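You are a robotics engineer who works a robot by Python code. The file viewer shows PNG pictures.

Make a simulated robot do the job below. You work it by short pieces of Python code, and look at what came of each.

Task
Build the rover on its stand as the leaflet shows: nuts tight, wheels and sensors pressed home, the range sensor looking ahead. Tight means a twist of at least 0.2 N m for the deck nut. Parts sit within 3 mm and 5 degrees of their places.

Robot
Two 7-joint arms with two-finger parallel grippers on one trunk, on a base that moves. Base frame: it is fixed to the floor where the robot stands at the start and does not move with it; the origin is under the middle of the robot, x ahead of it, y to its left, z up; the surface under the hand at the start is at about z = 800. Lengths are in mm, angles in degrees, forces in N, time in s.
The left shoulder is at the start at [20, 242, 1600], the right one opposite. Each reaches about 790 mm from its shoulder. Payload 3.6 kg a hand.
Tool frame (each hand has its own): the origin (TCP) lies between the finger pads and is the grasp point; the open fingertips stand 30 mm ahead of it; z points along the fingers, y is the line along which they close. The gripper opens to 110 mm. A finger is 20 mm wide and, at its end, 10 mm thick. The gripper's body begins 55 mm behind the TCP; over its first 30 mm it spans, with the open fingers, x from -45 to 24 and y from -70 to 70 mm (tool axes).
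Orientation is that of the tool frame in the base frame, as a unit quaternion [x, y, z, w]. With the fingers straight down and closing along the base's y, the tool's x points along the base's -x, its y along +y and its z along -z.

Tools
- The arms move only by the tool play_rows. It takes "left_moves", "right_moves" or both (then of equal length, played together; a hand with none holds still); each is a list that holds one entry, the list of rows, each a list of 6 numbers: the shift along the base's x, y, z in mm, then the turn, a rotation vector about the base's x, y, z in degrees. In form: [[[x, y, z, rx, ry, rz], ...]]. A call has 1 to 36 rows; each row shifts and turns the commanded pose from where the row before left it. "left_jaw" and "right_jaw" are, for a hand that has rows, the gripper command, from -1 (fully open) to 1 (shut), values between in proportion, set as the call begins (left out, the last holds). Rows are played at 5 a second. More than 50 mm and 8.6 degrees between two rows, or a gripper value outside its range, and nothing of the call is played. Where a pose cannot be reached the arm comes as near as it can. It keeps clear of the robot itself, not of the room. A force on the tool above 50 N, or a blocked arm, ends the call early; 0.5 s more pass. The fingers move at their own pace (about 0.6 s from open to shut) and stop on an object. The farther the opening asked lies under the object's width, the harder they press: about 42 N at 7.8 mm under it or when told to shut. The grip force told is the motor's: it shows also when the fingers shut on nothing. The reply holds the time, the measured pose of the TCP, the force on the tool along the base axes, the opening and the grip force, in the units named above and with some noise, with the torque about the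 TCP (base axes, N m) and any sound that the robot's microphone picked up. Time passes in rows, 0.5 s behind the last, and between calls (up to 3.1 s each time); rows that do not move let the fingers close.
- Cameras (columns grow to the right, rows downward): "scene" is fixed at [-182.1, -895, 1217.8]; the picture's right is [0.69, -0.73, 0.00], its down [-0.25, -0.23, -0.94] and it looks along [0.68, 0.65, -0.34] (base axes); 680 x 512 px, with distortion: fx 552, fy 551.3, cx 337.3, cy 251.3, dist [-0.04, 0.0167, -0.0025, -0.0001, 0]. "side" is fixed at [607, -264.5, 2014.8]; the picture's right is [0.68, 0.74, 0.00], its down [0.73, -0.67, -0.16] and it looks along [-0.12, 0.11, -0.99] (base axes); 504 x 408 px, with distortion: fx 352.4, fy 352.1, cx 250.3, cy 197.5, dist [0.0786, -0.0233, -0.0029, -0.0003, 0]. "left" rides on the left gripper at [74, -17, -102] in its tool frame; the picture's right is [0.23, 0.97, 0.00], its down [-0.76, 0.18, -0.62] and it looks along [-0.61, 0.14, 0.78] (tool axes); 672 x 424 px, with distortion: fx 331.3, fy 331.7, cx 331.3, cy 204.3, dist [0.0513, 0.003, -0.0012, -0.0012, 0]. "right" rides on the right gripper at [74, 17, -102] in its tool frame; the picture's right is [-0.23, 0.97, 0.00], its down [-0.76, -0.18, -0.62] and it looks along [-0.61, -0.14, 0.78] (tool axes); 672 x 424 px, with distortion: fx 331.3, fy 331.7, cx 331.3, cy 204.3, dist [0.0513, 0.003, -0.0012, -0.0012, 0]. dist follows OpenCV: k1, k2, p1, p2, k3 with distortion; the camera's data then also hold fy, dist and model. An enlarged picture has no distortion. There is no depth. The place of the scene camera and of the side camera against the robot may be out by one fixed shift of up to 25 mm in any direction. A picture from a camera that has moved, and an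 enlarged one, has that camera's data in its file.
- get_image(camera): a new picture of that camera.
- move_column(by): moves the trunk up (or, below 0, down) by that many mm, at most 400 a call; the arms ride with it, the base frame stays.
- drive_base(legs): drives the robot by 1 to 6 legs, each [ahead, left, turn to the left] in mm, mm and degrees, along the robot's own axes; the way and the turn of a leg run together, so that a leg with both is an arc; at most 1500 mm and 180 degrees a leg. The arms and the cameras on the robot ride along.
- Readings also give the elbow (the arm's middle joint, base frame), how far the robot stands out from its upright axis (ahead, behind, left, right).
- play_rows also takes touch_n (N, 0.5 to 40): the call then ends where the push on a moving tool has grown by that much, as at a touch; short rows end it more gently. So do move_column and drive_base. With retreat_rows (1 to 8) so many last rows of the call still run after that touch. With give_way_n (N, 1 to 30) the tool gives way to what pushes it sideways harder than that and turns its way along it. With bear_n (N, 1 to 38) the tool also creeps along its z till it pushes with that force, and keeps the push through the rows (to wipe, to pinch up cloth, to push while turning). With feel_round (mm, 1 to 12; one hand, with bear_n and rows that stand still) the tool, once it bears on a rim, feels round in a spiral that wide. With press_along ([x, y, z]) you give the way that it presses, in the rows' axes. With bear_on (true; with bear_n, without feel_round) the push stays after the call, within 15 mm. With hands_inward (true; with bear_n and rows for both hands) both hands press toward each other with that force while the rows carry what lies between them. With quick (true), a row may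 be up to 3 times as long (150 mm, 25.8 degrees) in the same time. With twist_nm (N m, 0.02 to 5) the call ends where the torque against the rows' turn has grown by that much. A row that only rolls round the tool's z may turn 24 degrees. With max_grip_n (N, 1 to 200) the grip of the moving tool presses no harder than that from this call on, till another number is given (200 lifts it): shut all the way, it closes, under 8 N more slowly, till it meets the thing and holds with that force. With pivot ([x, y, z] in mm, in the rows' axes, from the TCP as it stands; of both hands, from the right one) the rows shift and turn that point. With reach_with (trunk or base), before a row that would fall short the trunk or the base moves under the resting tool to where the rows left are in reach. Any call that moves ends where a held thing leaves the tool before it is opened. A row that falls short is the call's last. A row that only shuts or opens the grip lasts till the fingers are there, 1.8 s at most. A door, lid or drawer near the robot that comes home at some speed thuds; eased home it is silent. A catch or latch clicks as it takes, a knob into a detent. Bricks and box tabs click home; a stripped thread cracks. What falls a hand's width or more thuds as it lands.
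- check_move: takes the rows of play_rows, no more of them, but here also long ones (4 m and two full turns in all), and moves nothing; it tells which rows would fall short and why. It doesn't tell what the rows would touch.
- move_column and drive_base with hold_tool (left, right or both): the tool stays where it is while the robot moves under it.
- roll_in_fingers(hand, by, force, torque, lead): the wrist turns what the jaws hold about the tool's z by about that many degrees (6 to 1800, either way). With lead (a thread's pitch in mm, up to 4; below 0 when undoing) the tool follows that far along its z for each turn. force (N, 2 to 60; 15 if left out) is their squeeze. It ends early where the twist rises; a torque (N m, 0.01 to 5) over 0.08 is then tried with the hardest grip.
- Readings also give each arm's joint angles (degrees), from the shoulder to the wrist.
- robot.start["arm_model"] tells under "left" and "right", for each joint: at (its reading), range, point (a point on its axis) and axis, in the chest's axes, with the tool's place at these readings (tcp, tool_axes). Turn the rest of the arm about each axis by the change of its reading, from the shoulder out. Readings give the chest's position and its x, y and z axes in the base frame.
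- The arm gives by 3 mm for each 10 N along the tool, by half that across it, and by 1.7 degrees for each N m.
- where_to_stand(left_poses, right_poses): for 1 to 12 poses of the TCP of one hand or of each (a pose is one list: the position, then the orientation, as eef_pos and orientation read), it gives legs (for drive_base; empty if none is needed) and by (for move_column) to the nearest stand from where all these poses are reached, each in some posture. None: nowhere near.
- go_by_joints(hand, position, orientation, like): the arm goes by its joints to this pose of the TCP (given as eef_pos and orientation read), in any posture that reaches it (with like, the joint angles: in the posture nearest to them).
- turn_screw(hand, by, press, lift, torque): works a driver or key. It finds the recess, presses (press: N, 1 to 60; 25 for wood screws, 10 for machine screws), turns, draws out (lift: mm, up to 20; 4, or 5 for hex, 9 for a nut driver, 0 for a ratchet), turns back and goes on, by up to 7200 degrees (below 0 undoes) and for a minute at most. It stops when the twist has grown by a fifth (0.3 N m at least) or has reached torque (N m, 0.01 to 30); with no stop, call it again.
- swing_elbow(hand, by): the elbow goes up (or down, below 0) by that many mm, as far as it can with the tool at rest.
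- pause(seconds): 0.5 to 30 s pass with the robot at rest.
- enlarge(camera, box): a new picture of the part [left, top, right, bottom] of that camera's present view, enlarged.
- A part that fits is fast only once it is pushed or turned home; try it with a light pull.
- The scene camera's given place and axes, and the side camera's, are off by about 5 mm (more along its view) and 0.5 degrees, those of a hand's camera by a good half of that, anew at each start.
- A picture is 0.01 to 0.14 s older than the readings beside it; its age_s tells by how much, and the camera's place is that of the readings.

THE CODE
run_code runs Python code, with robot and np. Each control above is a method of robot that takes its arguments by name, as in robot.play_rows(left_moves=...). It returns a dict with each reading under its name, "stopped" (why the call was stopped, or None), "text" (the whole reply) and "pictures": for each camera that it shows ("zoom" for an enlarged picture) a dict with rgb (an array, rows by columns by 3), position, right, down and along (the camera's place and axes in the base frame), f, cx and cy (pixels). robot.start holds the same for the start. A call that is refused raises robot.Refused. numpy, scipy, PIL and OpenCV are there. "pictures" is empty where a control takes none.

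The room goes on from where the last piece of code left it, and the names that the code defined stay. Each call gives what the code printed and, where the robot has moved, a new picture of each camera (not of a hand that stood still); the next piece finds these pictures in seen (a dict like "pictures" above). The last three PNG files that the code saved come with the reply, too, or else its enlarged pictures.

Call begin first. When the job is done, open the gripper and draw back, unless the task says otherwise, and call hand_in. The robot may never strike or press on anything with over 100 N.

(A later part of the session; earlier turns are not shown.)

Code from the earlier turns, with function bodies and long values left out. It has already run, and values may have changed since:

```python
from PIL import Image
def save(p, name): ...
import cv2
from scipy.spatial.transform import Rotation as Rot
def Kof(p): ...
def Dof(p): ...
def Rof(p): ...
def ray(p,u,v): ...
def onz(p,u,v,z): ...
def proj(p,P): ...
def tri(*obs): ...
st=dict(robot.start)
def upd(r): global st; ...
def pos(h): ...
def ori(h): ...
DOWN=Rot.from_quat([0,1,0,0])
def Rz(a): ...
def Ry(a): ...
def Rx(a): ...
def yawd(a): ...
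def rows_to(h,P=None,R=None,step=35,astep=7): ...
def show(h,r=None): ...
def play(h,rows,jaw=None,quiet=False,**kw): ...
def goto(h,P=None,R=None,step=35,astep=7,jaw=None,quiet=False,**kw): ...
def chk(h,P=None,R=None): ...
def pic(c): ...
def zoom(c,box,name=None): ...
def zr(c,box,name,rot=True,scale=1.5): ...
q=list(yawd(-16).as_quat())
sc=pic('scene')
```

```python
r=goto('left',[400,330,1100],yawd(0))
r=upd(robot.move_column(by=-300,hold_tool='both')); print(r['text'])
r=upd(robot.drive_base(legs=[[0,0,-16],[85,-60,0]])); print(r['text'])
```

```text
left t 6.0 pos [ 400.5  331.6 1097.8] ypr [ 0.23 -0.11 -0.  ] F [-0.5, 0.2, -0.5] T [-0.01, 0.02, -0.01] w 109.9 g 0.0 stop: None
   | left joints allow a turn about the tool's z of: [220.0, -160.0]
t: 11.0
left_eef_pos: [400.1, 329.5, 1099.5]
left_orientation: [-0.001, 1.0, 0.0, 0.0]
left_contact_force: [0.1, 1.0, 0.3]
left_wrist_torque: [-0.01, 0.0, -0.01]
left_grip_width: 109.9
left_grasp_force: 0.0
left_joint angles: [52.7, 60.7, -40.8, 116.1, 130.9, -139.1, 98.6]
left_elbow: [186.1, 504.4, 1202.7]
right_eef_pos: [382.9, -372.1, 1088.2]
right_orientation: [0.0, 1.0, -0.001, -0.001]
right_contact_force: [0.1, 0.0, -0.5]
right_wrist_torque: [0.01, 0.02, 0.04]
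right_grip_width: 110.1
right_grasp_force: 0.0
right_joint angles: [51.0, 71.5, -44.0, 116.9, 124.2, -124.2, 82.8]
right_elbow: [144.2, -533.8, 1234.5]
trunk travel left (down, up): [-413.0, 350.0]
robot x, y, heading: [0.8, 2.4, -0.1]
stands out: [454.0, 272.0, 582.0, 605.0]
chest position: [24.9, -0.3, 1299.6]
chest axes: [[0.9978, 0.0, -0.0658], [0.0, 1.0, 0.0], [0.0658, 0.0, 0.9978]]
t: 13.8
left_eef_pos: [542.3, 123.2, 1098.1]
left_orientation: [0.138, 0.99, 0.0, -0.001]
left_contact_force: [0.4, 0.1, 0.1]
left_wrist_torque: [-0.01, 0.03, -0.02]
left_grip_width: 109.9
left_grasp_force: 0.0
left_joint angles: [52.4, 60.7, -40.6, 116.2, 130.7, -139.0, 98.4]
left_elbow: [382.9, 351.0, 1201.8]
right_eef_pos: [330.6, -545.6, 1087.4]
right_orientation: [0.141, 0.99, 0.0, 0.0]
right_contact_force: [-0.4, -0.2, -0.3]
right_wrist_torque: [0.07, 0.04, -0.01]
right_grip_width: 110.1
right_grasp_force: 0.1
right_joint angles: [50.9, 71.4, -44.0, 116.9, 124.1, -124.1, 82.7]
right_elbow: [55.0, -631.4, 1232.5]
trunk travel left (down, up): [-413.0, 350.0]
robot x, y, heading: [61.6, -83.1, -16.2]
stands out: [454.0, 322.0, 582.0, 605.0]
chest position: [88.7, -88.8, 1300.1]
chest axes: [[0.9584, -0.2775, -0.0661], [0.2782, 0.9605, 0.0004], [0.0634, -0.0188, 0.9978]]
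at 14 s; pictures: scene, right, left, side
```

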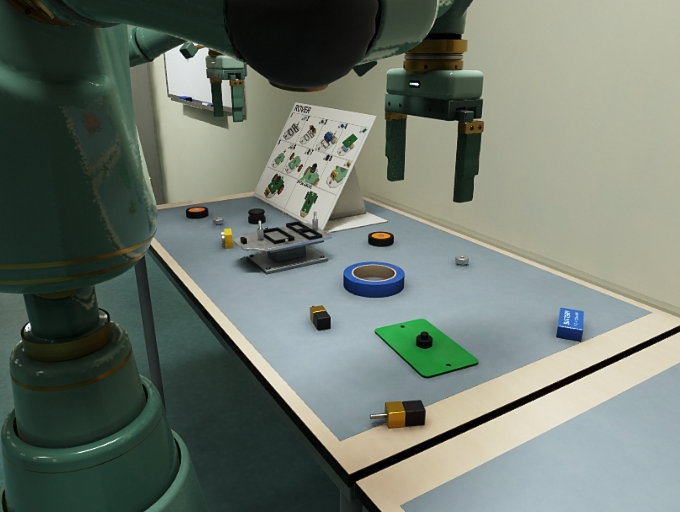

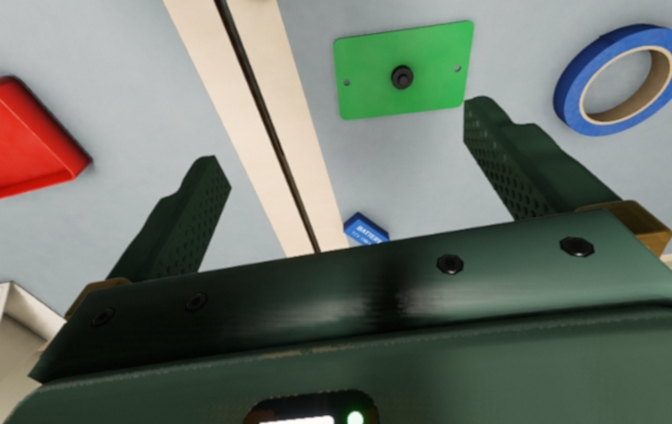

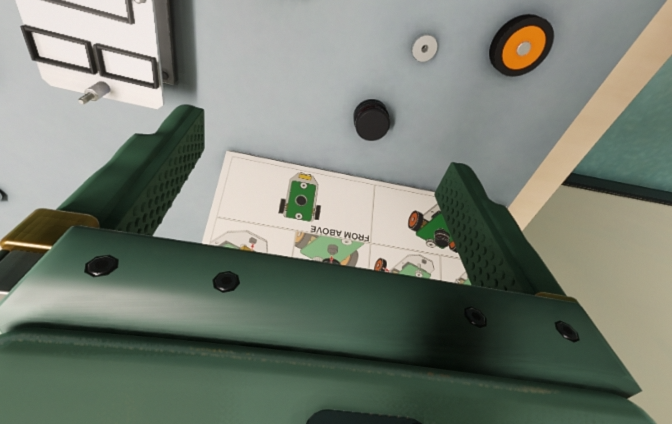

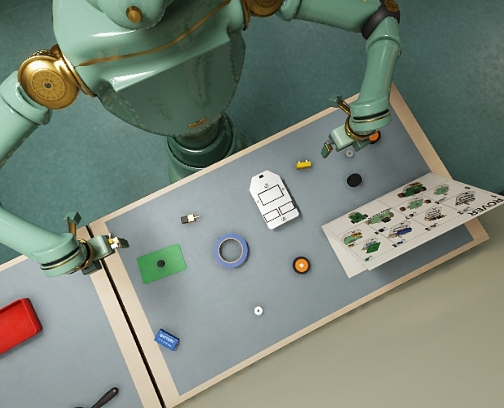

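```python
goto('left',[480,260,1080],yawd(-16))
goto('right',[500,-95,1000],yawd(-16))
views={}
def still(h,n=3):
    r=play(h,[[0]*6]*n,quiet=True); return r
def snap(h,name=None,n=2):
    r=still(h,n); p=pic(h); p=dict(p); p['tcp']=pos(h); p['R']=ori(h); p['hand']=h
    if name: views[name]=p
    return p
p=snap('right','c0'); print({k:v for k,v in p.items() if k!='rgb'})
print(st['text'])
```

```text
left t 15.9 pos [ 481.8  258.8 1080.1] ypr [-15.87   0.     0.  ] F [-0.4, -0.5, 0.6] T [-0.02, 0.06, 0.0] w 109.9 g 0.0 stop: None
   | left joints allow a turn about the tool's z of: [230.0, -160.0]
right t 19.2 pos [500.5 -93.7 998.8] ypr [-15.63   0.2   -0.26] F [-0.4, 0.1, 0.0] T [-0.02, -0.04, 0.0] w 110.1 g 0.0 stop: None
   | right joints allow a turn about the tool's z of: [60.0, -280.0]
{'position': array([ 435.2,  -60.1, 1101.3]), 'right': array([0.48, 0.88, 0.  ]), 'down': array([ 0.69, -0.38,  0.62]), 'along': array([ 0.55, -0.3 , -0.78]), 'f': 331.3, 'cx': 331.3, 'cy': 204.3, 'fy': 331.7, 'dist': array([ 0.05,  0.  , -0.  , -0.  ,  0.  ]), 'model': 'radial', 'age_s': 0.031, 'tcp': array([499.6, -94.7, 999.5]), 'R': Rotation.from_matrix(array([[-0.96,  0.27, -0.  ],
                            [ 0.27,  0.96,  0.  ],
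                            [ 0.  , -0.  , -1.  ]])), 'hand': 'right'}
t: 19.8
left_eef_pos: [479.8, 259.1, 1081.0]
left_orientation: [0.138, 0.99, 0.0, 0.0]
left_contact_force: [0.9, 0.0, -0.5]
left_mean force: [0.1, -0.16, 0.22]
left_wrist_torque: [-0.03, -0.01, 0.0]
left_grip_width: 109.9
left_grasp_force: 0.0
left_joint angles: [18.2, 104.9, -29.8, 125.0, 117.3, -82.4, 52.6]
left_elbow: [268.2, 430.9, 1369.2]
right_eef_pos: [499.6, -94.7, 999.5]
right_orientation: [0.136, 0.991, 0.0, -0.001]
right_contact_force: [0.6, -1.0, 0.0]
right_mean force: [-0.15, 0.08, 0.05]
right_wrist_torque: [0.0, -0.01, 0.01]
right_grip_width: 110.1
right_grasp_force: 0.1
right_joint angles: [63.8, -10.6, -70.9, 69.6, 97.0, -124.6, 114.9]
right_elbow: [320.5, -316.3, 1156.0]
right joints allow a turn about the tool's z of: [60.0, -280.0]
trunk travel left (down, up): [-413.0, 350.0]
robot x, y, heading: [61.4, -82.9, -16.1]
stands out: [479.0, 322.0, 618.0, 304.0]
chest position: [89.1, -87.9, 1299.3]
chest axes: [[0.9585, -0.2775, -0.0657], [0.2781, 0.9606, 0.0], [0.0631, -0.0182, 0.9978]]
at 20 s; pictures: scene, right, left, side
```

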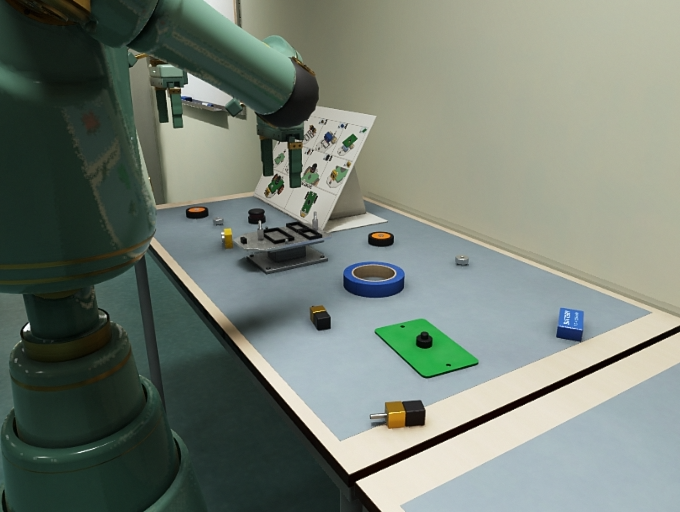

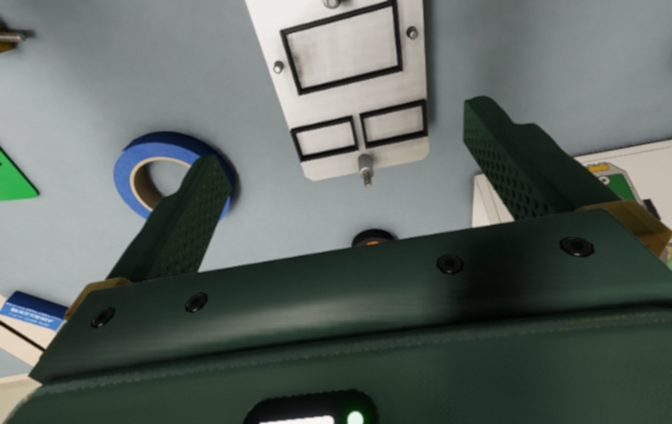

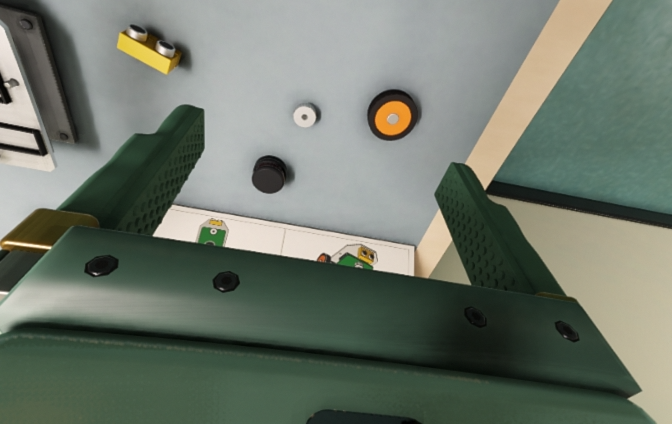

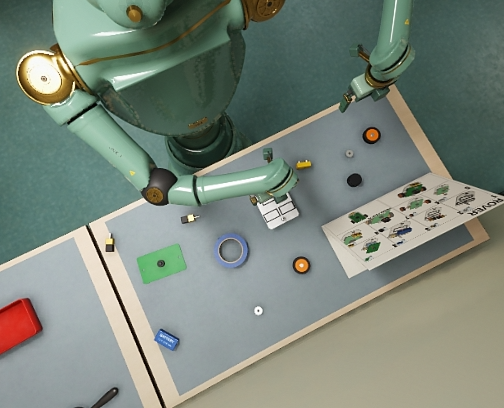

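```python
import pickle
def zsnap(h,name,box=None,n=3,P=None,size=None):
    if n: still(h,n)
    if P is not None:
        p0=pic(h); c=proj(p0,P)[0]; w=size; hh=w*424/672
        c[0]=np.clip(c[0],w/2,672-w/2); c[1]=np.clip(c[1],hh/2,424-hh/2)
        box=[c[0]-w/2,c[1]-hh/2,c[0]+w/2,c[1]+hh/2]
    p=dict(zoom(h,box)); p['tcp']=pos(h); p['R']=ori(h); p['hand']=h; p['box']=box
    views[name]=p; save(p,name+'.png'); return p
C0=np.array([535,-85,850.])
def lookpose(h,P,yaw,dist=230,tilt=0,uv=(345,115)):
    # pose so that P appears at pixel uv at the given distance
    R=Rz(yaw)*Ry(-tilt)*DOWN
    s=1 if h=='right' else -1
    Rc=np.array([[-0.228*s,0.9737,0],[-0.762,-0.1784*s,-0.6224],[-0.6061,-0.1419*s,0.7826]]).T
    d=Rc@np.array([(uv[0]-331.3)/331.3,(uv[1]-204.3)/331.3,1]); d/=np.linalg.norm(d)
    X=np.array([74,17*s,-102])+dist*d
    return np.array(P)-R.apply(X),R
for i,(yaw,tilt) in enumerate([(-16,0),(74,0),(150,0)]):
    P,R=lookpose('right',C0,yaw,250,tilt); print(P)
    goto('right',P,R,quiet=True); zsnap('right',f'ch{i}',[170,0,520,221]); show('right')
```

```text
[509.91 -82.06 977.23]
right t 21.1 pos [511.1 -84.3 976.8] ypr [-16.21   0.     0.  ] F [0.5, -0.4, 0.2] T [-0.04, 0.0, -0.01] w 110.1 g 0.0 stop: None
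[ 532.06 -110.09  977.23]
right t 24.8 pos [ 530.9 -108.3  977.6] ypr [73.99 -0.09 -0.07] F [0.1, -0.6, -0.4] T [0.01, 0.03, -0.03] w 110.1 g 0.0 stop: None
[558.63 -93.93 977.23]
right t 28.1 pos [558.1 -94.  976.3] ypr [150.09  -0.08   0.14] F [-0.2, -0.2, 0.5] T [0.01, 0.0, 0.0] w 110.1 g 0.0 stop: None
at 28 s; pictures: scene, right, side, ch0.png, ch1.png, ch2.png
```

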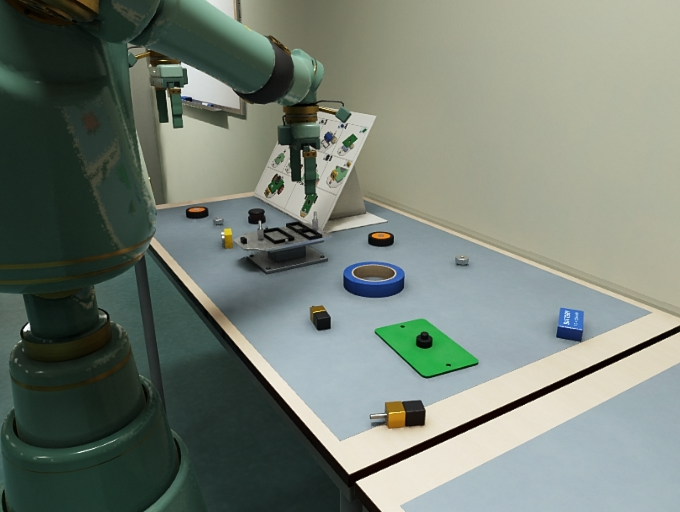

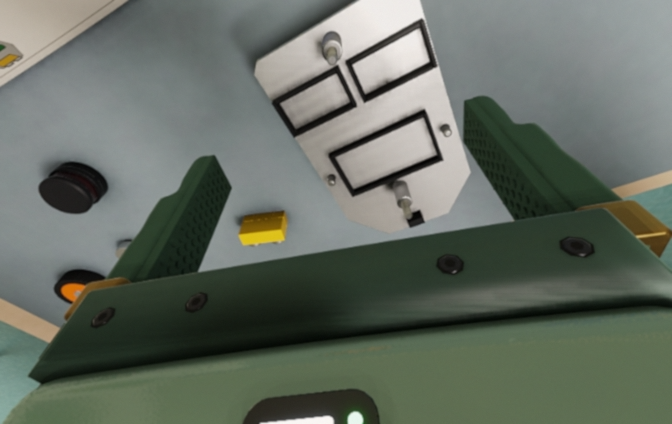

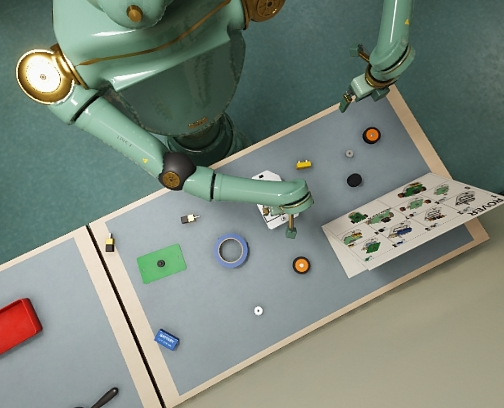

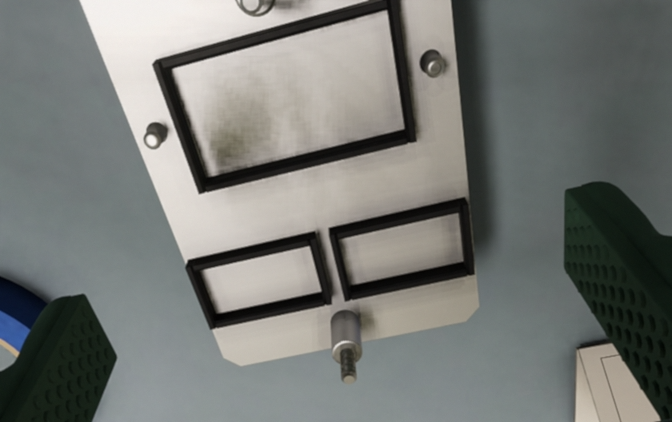

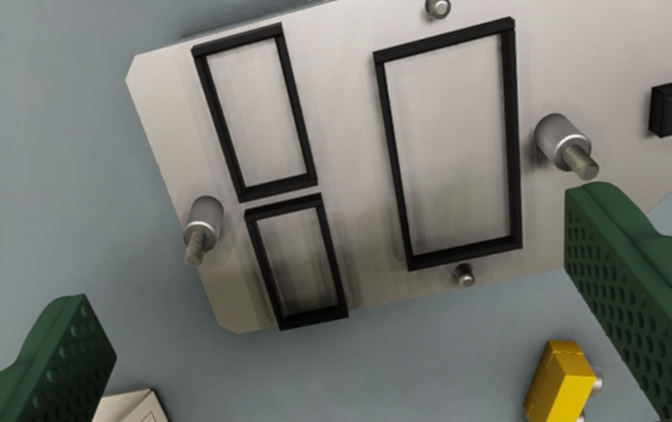

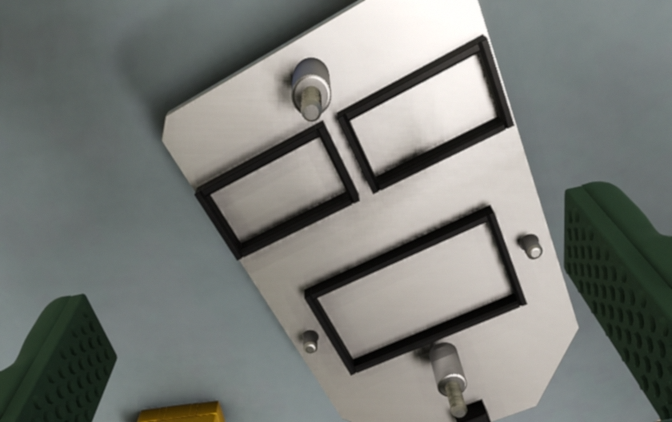

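```python
for k in range(4):
    rr=robot.get_image(camera='right'); print(rr['pictures']['right']['position'],rr['pictures']['right']['along']*100, rr.get('right_eef_pos'),rr.get('t'))
for k in range(4):
    still('right',1); print(pos('right'),st['right_orientation'])
specs=[(195,0,260),(110,-15,240),(30,15,240),(-55,0,250),(-16,20,230),(-16,-15,270)]
for i,(yaw,tilt,d) in enumerate(specs):
    P,R=lookpose('right',C0,yaw,d,tilt); print(P)
    goto('right',P,R,quiet=True); zsnap('right',f'ch{i+3}',[170,0,520,221]); show('right')
```

```text
[ 613.7 -146.9 1078.3] [-45.56  42.33 -78.31] None None
[ 613.7 -146.9 1078.3] [-45.56  42.33 -78.31] None None
[ 613.7 -146.9 1078.3] [-45.56  42.33 -78.31] None None
[ 613.7 -146.9 1078.3] [-45.56  42.33 -78.31] None None
[558.1 -94.1 976.3] [0.966, -0.258, -0.001, 0.001]
[558.1 -94.1 976.3] [0.966, -0.258, -0.001, 0.001]
[558.1 -94.1 976.3] [0.966, -0.258, -0.001, 0.001]
[558.1 -94.1 976.3] [0.966, -0.258, -0.001, 0.001]
[561.98 -74.08 986.4 ]
right t 32.5 pos [560.9 -77.7 986.6] ypr [-168.3     0.49   -0.3 ] F [-0.4, 0.4, 0.4] T [-0.02, 0.02, 0.0] w 110.1 g 0.0 stop: None
[535.8  -73.75 969.47]
right t 35.9 pos [538.7 -75.7 972.6] ypr [123.31  12.63   1.41] F [-0.2, -0.1, 0.3] T [-0.04, 0.01, -0.01] w 110.1 g 0.0 stop: None
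[ 493.3  -114.39  958.61]
right t 39.8 pos [ 494.1 -115.8  959.2] ypr [ 29.8  -14.78   0.11] F [-0.3, 0.7, -0.3] T [0.0, 0.02, -0.02] w 110.1 g 0.0 stop: None
[517.36 -66.92 977.23]
right t 43.5 pos [517.2 -66.2 978.1] ypr [-54.51   0.05  -0.41] F [-0.2, -1.0, -1.1] T [0.01, 0.04, 0.0] w 110.1 g 0.1 stop: None
[482.42 -75.25 946.51]
right t 45.9 pos [482.  -74.9 946.2] ypr [-16.31 -20.18   0.45] F [-0.2, 0.0, -0.4] T [-0.02, -0.01, -0.01] w 110.1 g 0.0 stop: None
[539.88 -89.57 999.11]
right t 48.2 pos [536.6 -90.1 998.1] ypr [-15.74  13.45  -0.  ] F [0.9, 0.5, 0.4] T [0.01, -0.05, -0.01] w 110.1 g 0.1 stop: None
at 48 s; pictures: scene, right, side, ch6.png, ch7.png, ch8.png
```

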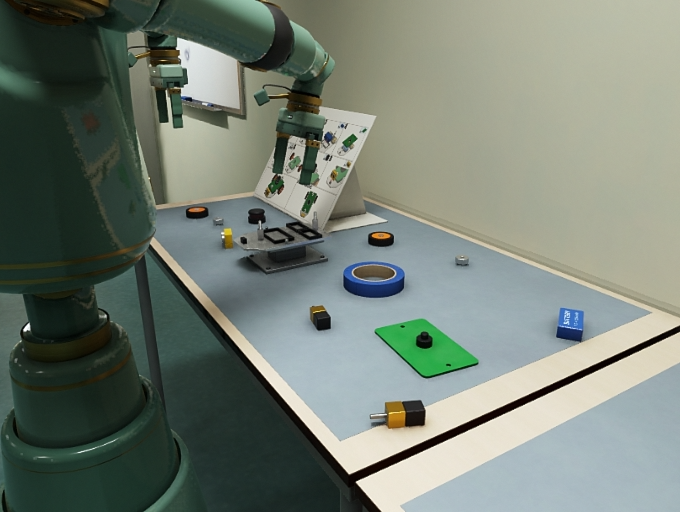

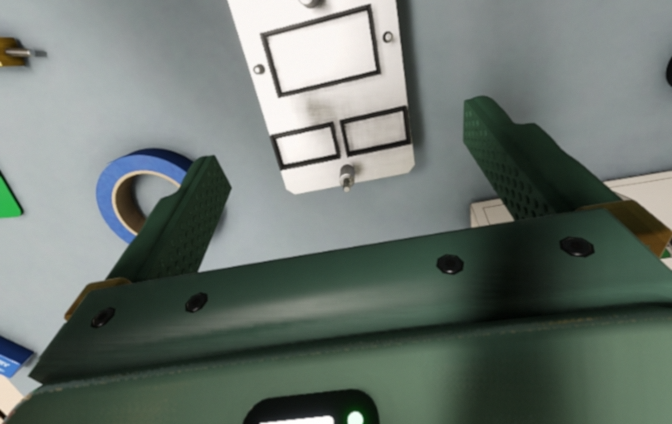

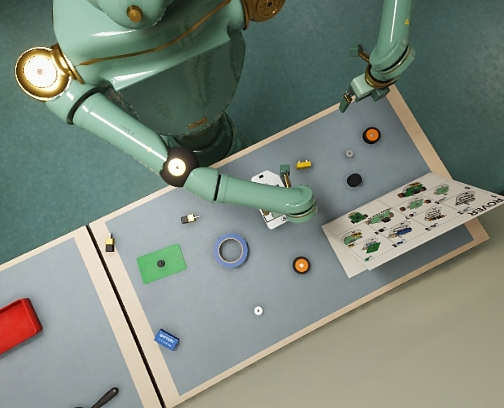

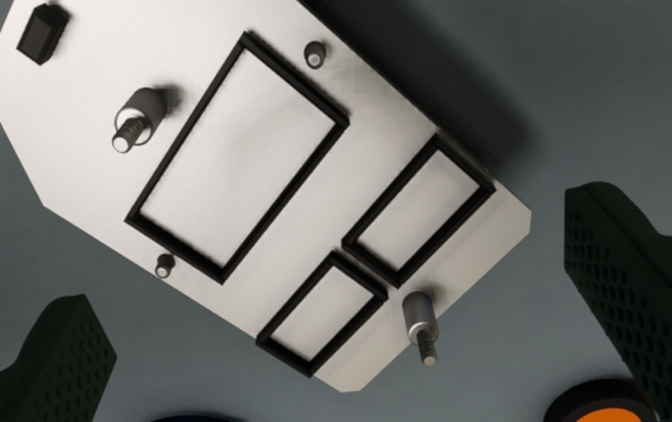

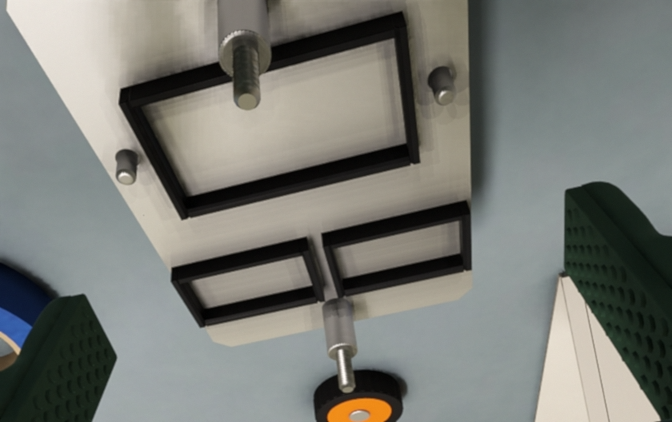

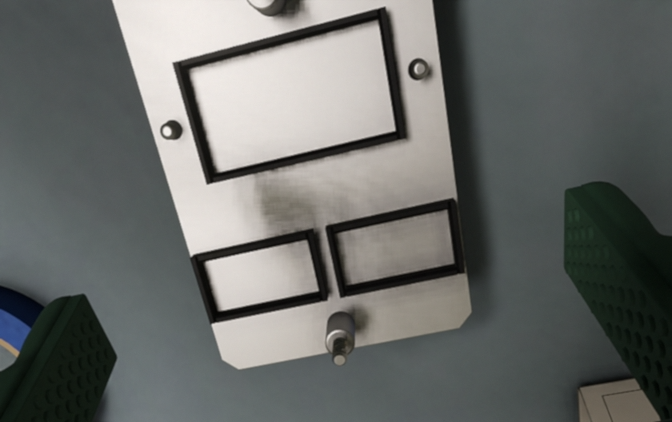

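```python
from scipy.optimize import least_squares
from scipy.ndimage import map_coordinates, gaussian_filter
CAL={'right':np.zeros(6),'left':np.zeros(6)}
def corr(p,c=None):
    if c is None: c=CAL[p['hand']]
    q=dict(p); R=Rof(p)
    q['position']=np.array(p['position'])+R@c[:3]
    R2=R@Rot.from_rotvec(c[3:6],degrees=True).as_matrix()
    q['right'],q['down'],q['along']=R2.T
    return q
obs={'rs':dict(ch0=(349,379),ch1=(192,261),ch2=(311,112),ch6=(429,361),ch7=(347,388),ch8=(340,360)),
'fs':dict(ch1=(590,172),ch2=(459,410),ch6=(120,145),ch7=(248,101)),
'p-':dict(ch0=(152,141),ch1=(441,8),ch2=(535,253),ch6=(162,272),ch7=(126,177),ch8=(168,131)),
'p+':dict(ch0=(436,68),ch1=(467,281),ch2=(310,348),ch6=(314,60),ch7=(445,97),ch8=(421,69))}
X0=[]
for k,o in obs.items():
    X,e=tri(*[(views[n],*uv) for n,uv in o.items()]); print(k,X,e); X0.append(X)
def res(x):
    out=[]
    for i,(k,o) in enumerate(obs.items()):
        for n,uv in o.items(): out+=list(proj(corr(views[n],x[:6]),x[6+3*i:9+3*i])[0]-uv)
    return np.r_[out,x[:3]/3,x[3:6]/0.3]
s=least_squares(res,np.r_[np.zeros(6),np.ravel(X0)]); print(s.x[:6]); print(s.x[6:].reshape(-1,3)); print(s.fun)
CAL['right']=s.x[:6].copy()
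Xs=s.x[6:].reshape(-1,3)
print('studs',np.linalg.norm(Xs[0]-Xs[1]),np.degrees(np.arctan2(*(Xs[0]-Xs[1])[1::-1])),'pins',np.linalg.norm(Xs[2]-Xs[3]),np.degrees(np.arctan2(*(Xs[3]-Xs[2])[1::-1]))-90)
for nm,o in {'b_out_far-':dict(ch0=(200,193),ch7=(182,219),ch8=(208,183),ch6=(222,284)),'b_far+':dict(ch0=(416,142),ch7=(420,163),ch8=(406,137),ch6=(350,126)),'m-far-':dict(ch0=(211,329),ch7=(201,327),ch8=(212,322),ch6=(310,377)),'m+far+':dict(ch0=(474,274),ch7=(471,269),ch8=(465,272))}.items():
    print(nm,tri(*[(corr(views[n]),*uv) for n,uv in o.items()]))
```

```text
rs [ 577.58 -107.76  890.02] [1.51, 1.82, 5.05, 2.25, 1.36, 2.55]
fs [458.02 -75.73 889.92] [2.63, 4.11, 1.73, 2.93]
p- [ 478.18 -128.88  859.28] [1.99, 2.56, 5.17, 1.78, 1.76, 2.94]
p+ [503.44 -38.31 859.65] [2.12, 2.33, 5.2, 1.94, 1.32, 2.91]
[-2.13  0.38 -4.48 -0.57 -0.25  0.04]
[[ 578.05 -109.91  892.86]
 [ 457.03  -75.58  892.1 ]
 [ 477.37 -130.53  861.74]
 [ 503.2   -39.24  861.82]]
[-0.36 -0.54  0.69 -2.24 -2.    1.55  0.68 -1.15  0.55  0.43 -2.36  3.07  1.1  -2.43 -1.63  2.42  2.93 -0.76 -0.95  0.62 -0.77 -2.94  1.31 -2.07
 -2.25  1.02  1.89 -0.77  0.96  1.63 -1.33  3.13 -0.59 -3.33  1.36 -1.79 -1.3   0.9   1.58  0.05  1.54  1.22 -2.2   2.93 -0.71  0.13 -1.49 -1.89
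 -0.83  0.14]
studs 125.80152915568159 -15.83998322699304 pins 94.86413714761301 -15.799654523370378
b_out_far- (array([ 499.98, -127.16,  861.39]), [1.0, 0.71, 0.87, 0.29])
b_far+ (array([521.32, -53.31, 861.25]), [1.13, 0.58, 1.22, 0.34])
m-far- (array([ 549.  , -156.39,  861.94]), [0.89, 0.71, 1.08, 0.41])
m+far+ (array([578.34, -53.91, 861.06]), [1.05, 0.52, 1.12])
at 48 s; pictures: none, as the robot has not moved
```

```python
def gray(p,sig=0.8):
    return gaussian_filter(p['rgb'].astype(float).mean(2),sig)
def Tch(g):  # x,y,z(plate top),yaw
    return np.array(g[:3]),Rz(g[3]).as_matrix()
def frame_edges(m):
    ub,au,av,um,vm,mu,mv,t,H=m; E=[]
    for (cu,cv,hu,hv) in [(ub,0,au,av),(um,vm,mu,mv),(um,-vm,mu,mv)]:
        for inner in (0,1):
            a,b=hu-inner*t,hv-inner*t
            for (nu,nv) in [(1,0),(-1,0),(0,1),(0,-1)]:
                L=(b if nu else a)-5
                s_=np.linspace(-L,L,7)
                pts=np.array([[cu+nu*a+(0 if nu else k),cv+nv*b+(0 if nv else k),0] for k in s_])
                n=np.array([nu,nv,0.])*(-1 if inner else 1)  # toward light
                E.append((pts,n,H))
    return E
def model_pts(p,g,m,sel=None):
    o,R=Tch(g); cam=R.T@(np.array(p['position'])-o); P=[];N=[];S_=[]
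    for i,(pts,n,H) in enumerate(frame_edges(m)):
        vis=(cam-pts[3])@n>0 if sel is None else sel[i]
        S_.append(vis); q=pts.copy(); q[:,2]=0 if vis else H
        P.append(q@R.T+o)
    return np.vstack(P),S_
def find_edges(p,g,m,rng=7):
    P,sel=model_pts(p,g,m); uv=proj(p,P); G=gray(p); o,R=Tch(g); out=[]
    for i,(pts,n,H) in enumerate(frame_edges(m)):
        u=uv[7*i:7*i+7]; d=u[-1]-u[0]; d/=np.linalg.norm(d); nn=np.array([-d[1],d[0]])
        if (proj(p,P[7*i+3]+R@n)[0]-u[3])@nn<0: nn=-nn
        for j in range(7):
            ss=np.arange(-rng,rng+.01,.25); xy=u[j]+ss[:,None]*nn
            if xy.min()<2 or xy[:,0].max()>G.shape[1]-3 or xy[:,1].max()>G.shape[0]-3: continue
            v=np.mean([map_coordinates(G,(xy+k*d)[:,::-1].T,order=1) for k in(-2,-1,0,1,2)],0); gr=np.gradient(v,.25)
            k=gr.argmax()
            if 2<k<len(ss)-3 and gr[k]>12 and v[max(0,k-10)]<60:
                a,b,c=gr[k-1:k+2]; e=ss[k]+.25*0.5*(a-c)/(a-2*b+c-1e-9)
                out.append((7*i+j,u[j]+e*nn,nn))
    return sel,np.array([x[0] for x in out]),np.array([x[1] for x in out]),np.array([x[2] for x in out])
g=np.array([517.5,-92.7,853.5,-15.83])
o,R=Tch(g)
for P in [[499.98,-127.16,861.39],[521.32,-53.31,861.25],[549,-156.39,861.94],[578.34,-53.91,861.06]]: print(R.T@(np.array(P)-o))
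for n,uvs in {'ch8':[(174,62),(385,8),(327,225),(192,257),(313,229),(456,199)]}.items():
    for uv in uvs: print(uv,R.T@(onz(corr(views[n]),*uv,857)-o))
```

```text
[ -7.46 -37.93   7.89]
[-7.07 38.94  7.75]
[ 47.68 -52.68   8.44]
[47.95 53.92  7.56]
(174, 62) [-51.08 -38.22   3.5 ]
(385, 8) [-50.64  39.54   3.5 ]
(327, 225) [18.25  4.18  3.5 ]
(192, 257) [ 19.39 -53.27   3.5 ]
(313, 229) [18.63 -1.66  3.5 ]
(456, 199) [18.95 55.41  3.5 ]
at 48 s; pictures: none, as the robot has not moved
```

```python
m=np.array([-29,22,38.5,33.5,28.3,14.8,25.5,2.5,8.]); g=np.array([517.5,-92.7,853.8,-15.83])
names=[f'ch{i}' for i in range(9)]
dv={n:np.zeros(6) for n in names}
def cv_(n,c,d): return corr(corr(views[n],c),d)
c=CAL['right'].copy()
for it,rng in enumerate([9,6,4,3]):
    meas={n:find_edges(cv_(n,c,dv[n]),g,m,rng) for n in names}
    def res(x):
        c,g,m=x[:6],x[6:10],x[10:19]; out=[x[:3]/3,x[3:6]/.3]
        for i,n in enumerate(names):
            d=x[19+6*i:25+6*i]; p=cv_(n,c,d); sel,idx,uv,nn=meas[n]
            P,_=model_pts(p,g,m,sel); out.append(((proj(p,P[idx])-uv)*nn).sum(1)/0.7); out.append(d[:3]/0.6); out.append(d[3:]/0.15)
        return np.concatenate(out)
    s=least_squares(res,np.r_[c,g,m,np.ravel([dv[n] for n in names])],loss='soft_l1',max_nfev=15)
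    x=s.x; c,g,m=x[:6],x[6:10],x[10:19]; dv={n:x[19+6*i:25+6*i] for i,n in enumerate(names)}
    print(c,g,m,np.sqrt(np.mean(s.fun**2)),[len(meas[n][1]) for n in names])
for n in names:
    p1=corr(views[n],c); p2=cv_(n,c,dv[n]); cc=np.array([517,-92,855.]); loc=Rof(p2).T@(cc-p2['position']); print(n,dv[n],'apparent shift',p1['position']+Rof(p1)@loc-cc)
def draw(p,pts,name,lines=None,scale=1.5,col=(255,0,0)):
    im=cv2.resize(p['rgb'].astype(np.uint8),None,fx=scale,fy=scale,interpolation=cv2.INTER_CUBIC)
    if pts is not None:
        for u in proj(p,pts): cv2.circle(im,tuple(int(round(((k+.5)*scale-.5)*16)) for k in u),24,col,-1,cv2.LINE_AA,4)
    for L in (lines or []):
        u=((proj(p,L)+.5)*scale-.5)*16; cv2.polylines(im,[u.round().astype(np.int32)],False,col,1,cv2.LINE_AA,4)
    Image.fromarray(im).save(name)
for n in ['ch1','ch7']:
    p=cv_(n,c,dv[n]); draw(p,model_pts(p,g,m)[0],n+'o.png')
```

```text
[-2.03  2.58 -3.83  0.06 -0.23  0.01] [518.09 -92.58 852.97 -15.8 ] [-28.83  21.94  39.11  33.86  28.26  14.75  25.87   3.01   6.22] 1.356778218002185 [161, 159, 155, 160, 158, 148, 161, 155, 159]
[-1.93  3.11 -0.78  0.15 -0.17 -0.09] [ 570.15 -106.92  854.64  -15.68] [-82.17  21.57  38.43 -20.58  27.76  14.49  25.42   2.97   6.13] 1.3326049522102463 [163, 158, 163, 159, 159, 150, 161, 157, 160]
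[-1.81  2.84 -0.37  0.11 -0.2  -0.06] [ 687.34 -139.97  854.81  -15.72] [-203.86   21.49   38.31 -142.42   27.7    14.44   25.33    2.92    6.15] 1.0998625898953536 [161, 158, 156, 160, 160, 150, 156, 146, 158]
[-1.6   2.39 -0.3   0.07 -0.28  0.04] [ 613.35 -119.34  854.35  -15.84] [-127.07   21.47   38.33  -65.56   27.74   14.42   25.33    2.86    6.23] 0.8773989619387434 [149, 158, 155, 156, 156, 150, 147, 142, 154]
ch0 [-0.13 -0.11 -1.28  0.08  0.04 -0.01] apparent shift [ 1.02 -0.6  -0.83]
ch1 [ 0.12 -0.18 -0.06  0.06  0.06 -0.03] apparent shift [0.49 0.21 0.13]
ch2 [-0.49  0.86 -0.45  0.   -0.08  0.01] apparent shift [-0.24 -0.86 -0.85]
ch3 [-0.03 -0.25  0.56 -0.01 -0.06 -0.02] apparent shift [ 0.16 -0.32  0.6 ]
ch4 [ 0.01  0.04 -0.38 -0.01 -0.08  0.01] apparent shift [-0.28 -0.03 -0.34]
ch5 [ 0.33 -0.2  -0.09 -0.01  0.06  0.03] apparent shift [ 0.34 -0.52  0.05]
ch6 [ 0.38 -0.23  0.91  0.01 -0.03 -0.04] apparent shift [-0.31  0.26  0.87]
ch7 [ 0.04  0.05  0.14 -0.02  0.07  0.09] apparent shift [-0.37 -0.25 -0.05]
ch8 [-0.35  0.57  0.36 -0.08 -0.05 -0.02] apparent shift [-0.62  1.03  0.  ]
at 48 s; pictures: ch1o.png, ch7o.png
```

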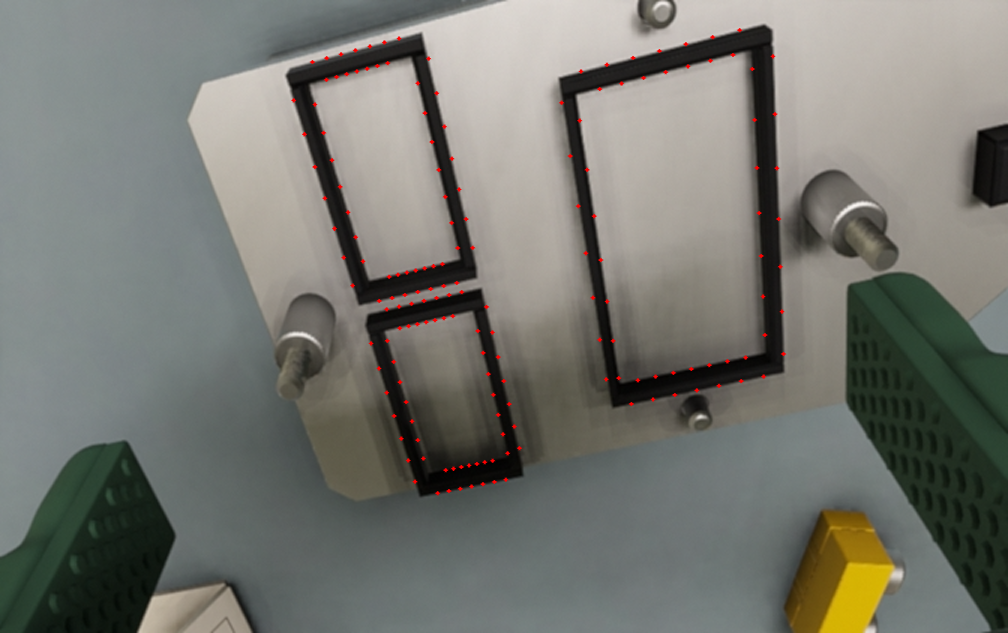

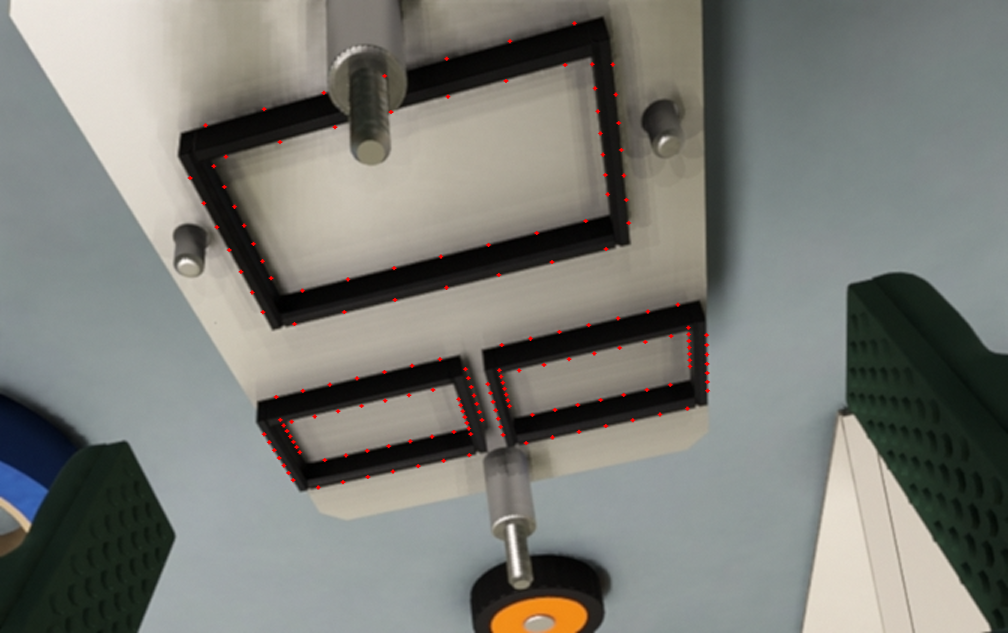

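```python
o,R=Tch(g); sh=m[0]+28.5; g=g.copy(); m=m.copy(); g[:3]=o+R@np.array([sh,0,0]); m[0]-=sh; m[3]-=sh
pp=np.array([-62,62,38,-28.5,47,7.5])
def featpts(g,pp):
    o,R=Tch(g); return {k:o+R@np.array(v) for k,v in {'fs':(pp[0],0,pp[2]),'rs':(pp[1],0,pp[2]),'p-':(pp[3],-pp[4],pp[5]),'p+':(pp[3],pp[4],pp[5])}.items()}
for it,rng in enumerate([4,3,3]):
    meas={n:find_edges(cv_(n,c,dv[n]),g,m,rng) for n in names}
    def res(x):
        c,g,m=x[:6],x[6:10],x[10:19]; pp=x[-6:]; out=[x[:3]/3,x[3:6]/.3,[(pp[0]+pp[1])*10]]; F=featpts(g,pp)
        for i,n in enumerate(names):
            d=x[19+6*i:25+6*i]; p=cv_(n,c,d); sel,idx,uv,nn=meas[n]
            P,_=model_pts(p,g,m,sel); out.append(((proj(p,P[idx])-uv)*nn).sum(1)/1.0); out.append(d[:3]/0.6); out.append(d[3:]/0.15)
            for k in obs:
                if n in obs[k]: out.append((proj(p,F[k])[0]-obs[k][n])/1.0)
        return np.concatenate(out)
    s=least_squares(res,np.r_[c,g,m,np.ravel([dv[n] for n in names]),pp],loss='soft_l1',max_nfev=25,x_scale='jac')
    x=s.x; c,g,m=x[:6],x[6:10],x[10:19]; pp=x[-6:]; dv={n:x[19+6*i:25+6*i] for i,n in enumerate(names)}
    print(c,g,m,pp,np.sqrt(np.mean(s.fun**2)),s.status)
for n in names:
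    p1=corr(views[n],c); p2=cv_(n,c,dv[n]); cc=np.array([517,-92,855.]); loc=Rof(p2).T@(cc-p2['position']); print(n,dv[n],'apparent shift',p1['position']+Rof(p1)@loc-cc)
CAL['right']=c.copy(); G0=g.copy(); M0=m.copy(); PP=pp.copy()
cov=np.linalg.inv(s.jac.T@s.jac); print(np.sqrt(np.diag(cov))[:19])
goto('right',[400,-300,1000],yawd(0))
```

```text
[-1.96  2.28 -0.7   0.06 -0.2   0.  ] [517.84 -92.35 853.94 -15.77] [-27.88  21.59  38.48  33.82  27.82  14.51  25.45   2.95   6.12] [-61.68  61.68  39.22 -27.88  46.72   8.51] 0.7028244920916212 2
[-1.87  2.1  -0.64  0.04 -0.23  0.04] [517.86 -92.34 853.8  -15.81] [-27.89  21.56  38.48  33.81  27.82  14.49  25.44   2.91   6.17] [-61.69  61.69  39.22 -27.89  46.72   8.51] 0.6170619993207741 2
[-1.82  2.08 -0.64  0.03 -0.24  0.04] [517.85 -92.33 853.81 -15.82] [-27.89  21.55  38.46  33.81  27.82  14.48  25.43   2.89   6.2 ] [-61.68  61.68  39.22 -27.88  46.72   8.52] 0.5963887172797926 2
ch0 [-0.06 -0.12 -1.21  0.06  0.02 -0.01] apparent shift [ 0.94 -0.55 -0.79]
ch1 [ 0.05 -0.2  -0.03  0.06  0.07 -0.03] apparent shift [0.46 0.23 0.17]
ch2 [-0.51  0.77 -0.5  -0.01 -0.06  0.01] apparent shift [-0.27 -0.79 -0.87]
ch3 [ 0.03 -0.22  0.56  0.01 -0.05 -0.03] apparent shift [ 0.13 -0.21  0.61]
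ch4 [ 0.02  0.07 -0.31 -0.01 -0.07  0.02] apparent shift [-0.24 -0.07 -0.29]
ch5 [ 0.3  -0.17 -0.12  0.02  0.05  0.02] apparent shift [ 0.41 -0.41  0.07]
ch6 [ 0.41 -0.36  0.95 -0.03 -0.03 -0.02] apparent shift [-0.39  0.31  0.91]
ch7 [0.03 0.15 0.06 0.02 0.07 0.07] apparent shift [-0.24 -0.26 -0.07]
ch8 [-0.42  0.47  0.41 -0.14 -0.04 -0.03] apparent shift [-0.78  1.16  0.05]
[0.69 1.12 2.74 0.09 0.2  0.21 0.4  0.34 1.74 0.27 0.4  0.29 0.51 0.47 0.37 0.19 0.34 0.05 0.14]
right t 50.3 pos [ 398.9 -297.8  996.9] ypr [-0.11  0.    0.46] F [0.7, -0.1, 0.0] T [0.02, -0.01, 0.02] w 110.1 g 0.1 stop: None
   | right joints allow a turn about the tool's z of: [80.0, -290.0]
at 50 s; pictures: scene, right, side
```

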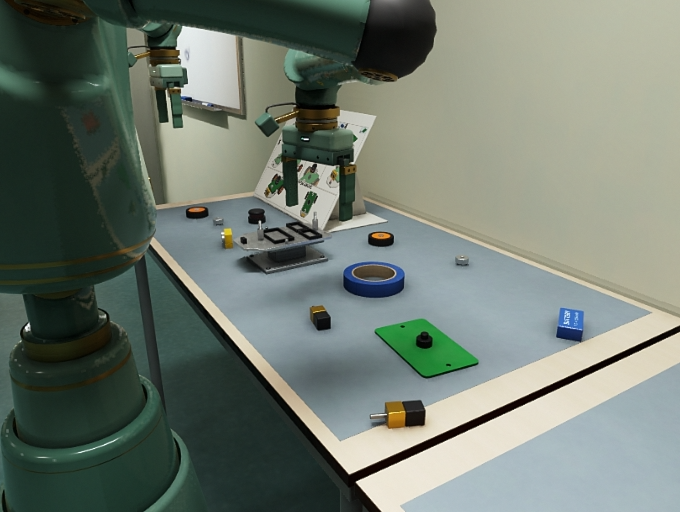

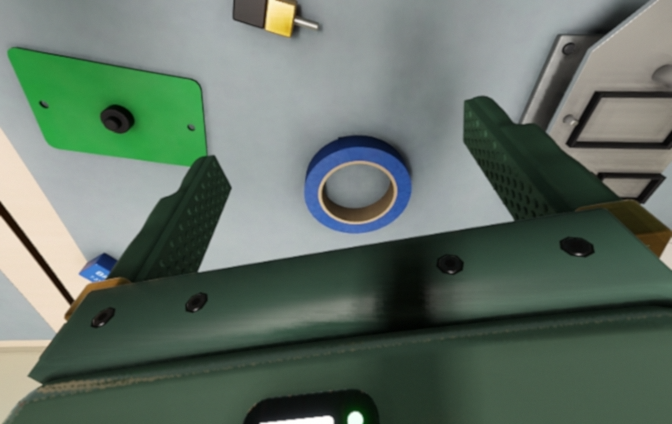

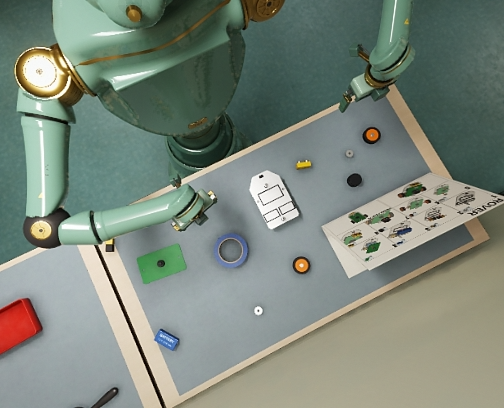

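```python
Pm=np.array([372,-330,822.])
for i,(yaw,d) in enumerate([(-30,200),(57,200)]):
    P,R=lookpose('right',Pm,yaw,d,0); print(P)
    goto('right',P,R,quiet=True); zsnap('right',f'm2_{i}',P=Pm,size=200); show('right')
```

```text
[ 364.21 -333.2   903.38]
right t 52.4 pos [ 364.2 -334.3  904.6] ypr [-30.02  -0.01  -0.47] F [0.3, -0.7, -0.2] T [-0.02, 0.0, 0.0] w 110.1 g 0.0 stop: None
[ 374.79 -337.94  903.38]
right t 56.0 pos [ 374.8 -337.1  903.5] ypr [56.62  0.16 -0.05] F [-0.1, 0.1, -0.6] T [0.02, 0.02, 0.0] w 110.1 g 0.0 stop: None
at 56 s; pictures: scene, right, side, m2_0.png, m2_1.png
```

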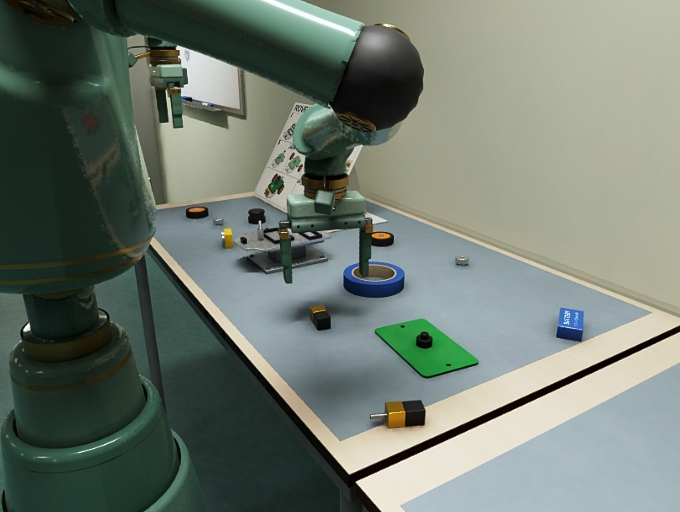

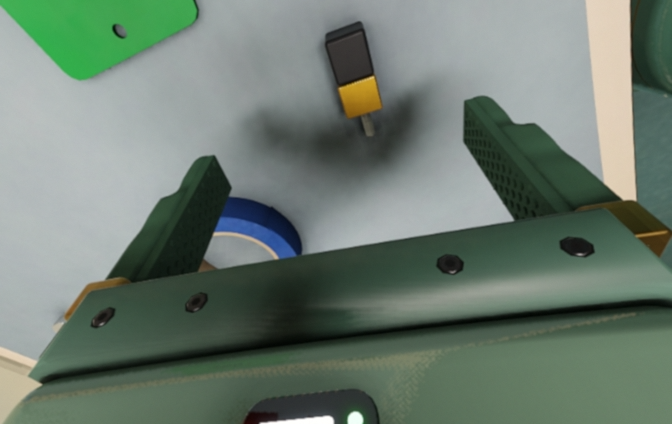

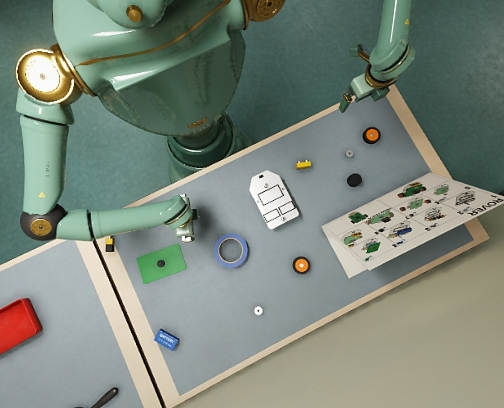

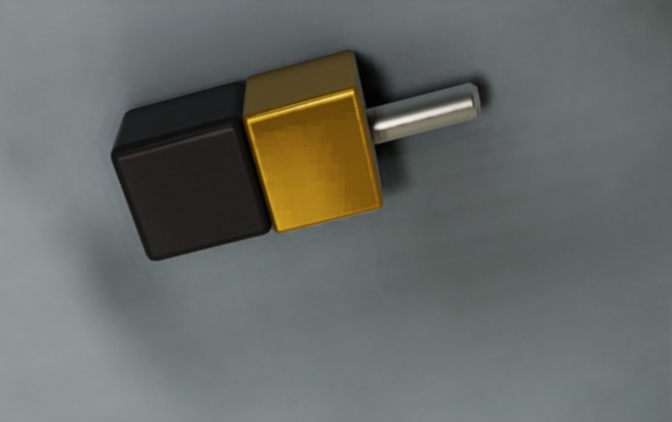

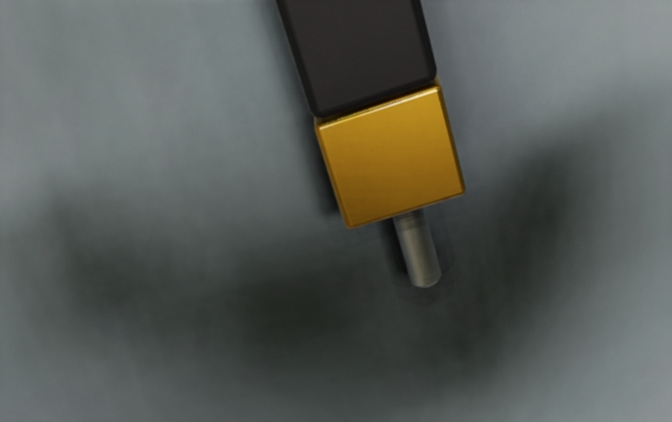

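```python
def T(**o): return tri(*[(corr(views[n]),*uv) for n,uv in o.items()])
A=[T(m2_0=a,m2_1=b) for a,b in [((244,116),(440,84)),((357,87),(466,192)),((275,234),(313,121)),((384,208),(347,229)),((479,101),(426,278))]]
for a in A: print(a)
z=np.mean([a[0][2] for a in A[:4]])
p=corr(views['m2_0'])
Q=np.array([onz(p,*uv,z) for uv in [(110,152),(357,87),(384,208),(150,263)]]); print(Q,Q.mean(0))
print([np.linalg.norm(Q[i]-Q[i-1]) for i in range(4)], np.degrees(np.arctan2(*(Q[1]-Q[0]+Q[2]-Q[3])[1::-1])))
# bottom edge
o,d=ray(p,353,48); t=((Q[1]-o)[:2]@d[:2])/(d[:2]@d[:2]); print(o+t*d)
zsnap('right','m2_2',box=[260,10,460,136],n=0)
zoom('scene',[290,290,350,335],'b.png')
```

```text
(array([ 348.78, -333.3 ,  822.64]), [0.62, 0.62])
(array([ 357.84, -316.64,  822.94]), [0.63, 0.63])
(array([ 367.35, -343.94,  822.06]), [0.63, 0.63])
(array([ 376.61, -326.65,  822.73]), [0.55, 0.55])
(array([ 376.69, -304.85,  811.82]), [0.84, 0.84])
[[ 338.32 -353.92  822.59]
 [ 358.58 -316.65  822.59]
 [ 377.24 -326.65  822.59]
 [ 356.55 -363.92  822.59]] [ 357.67 -340.28  822.59]
[np.float64(20.795829617305728), np.float64(42.42282540534775), np.float64(21.166733531592214), np.float64(42.62202569854678)] 61.21033584132866
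[ 358.68 -316.51  801.31]
at 56 s; pictures: m2_2.png, b.png
```

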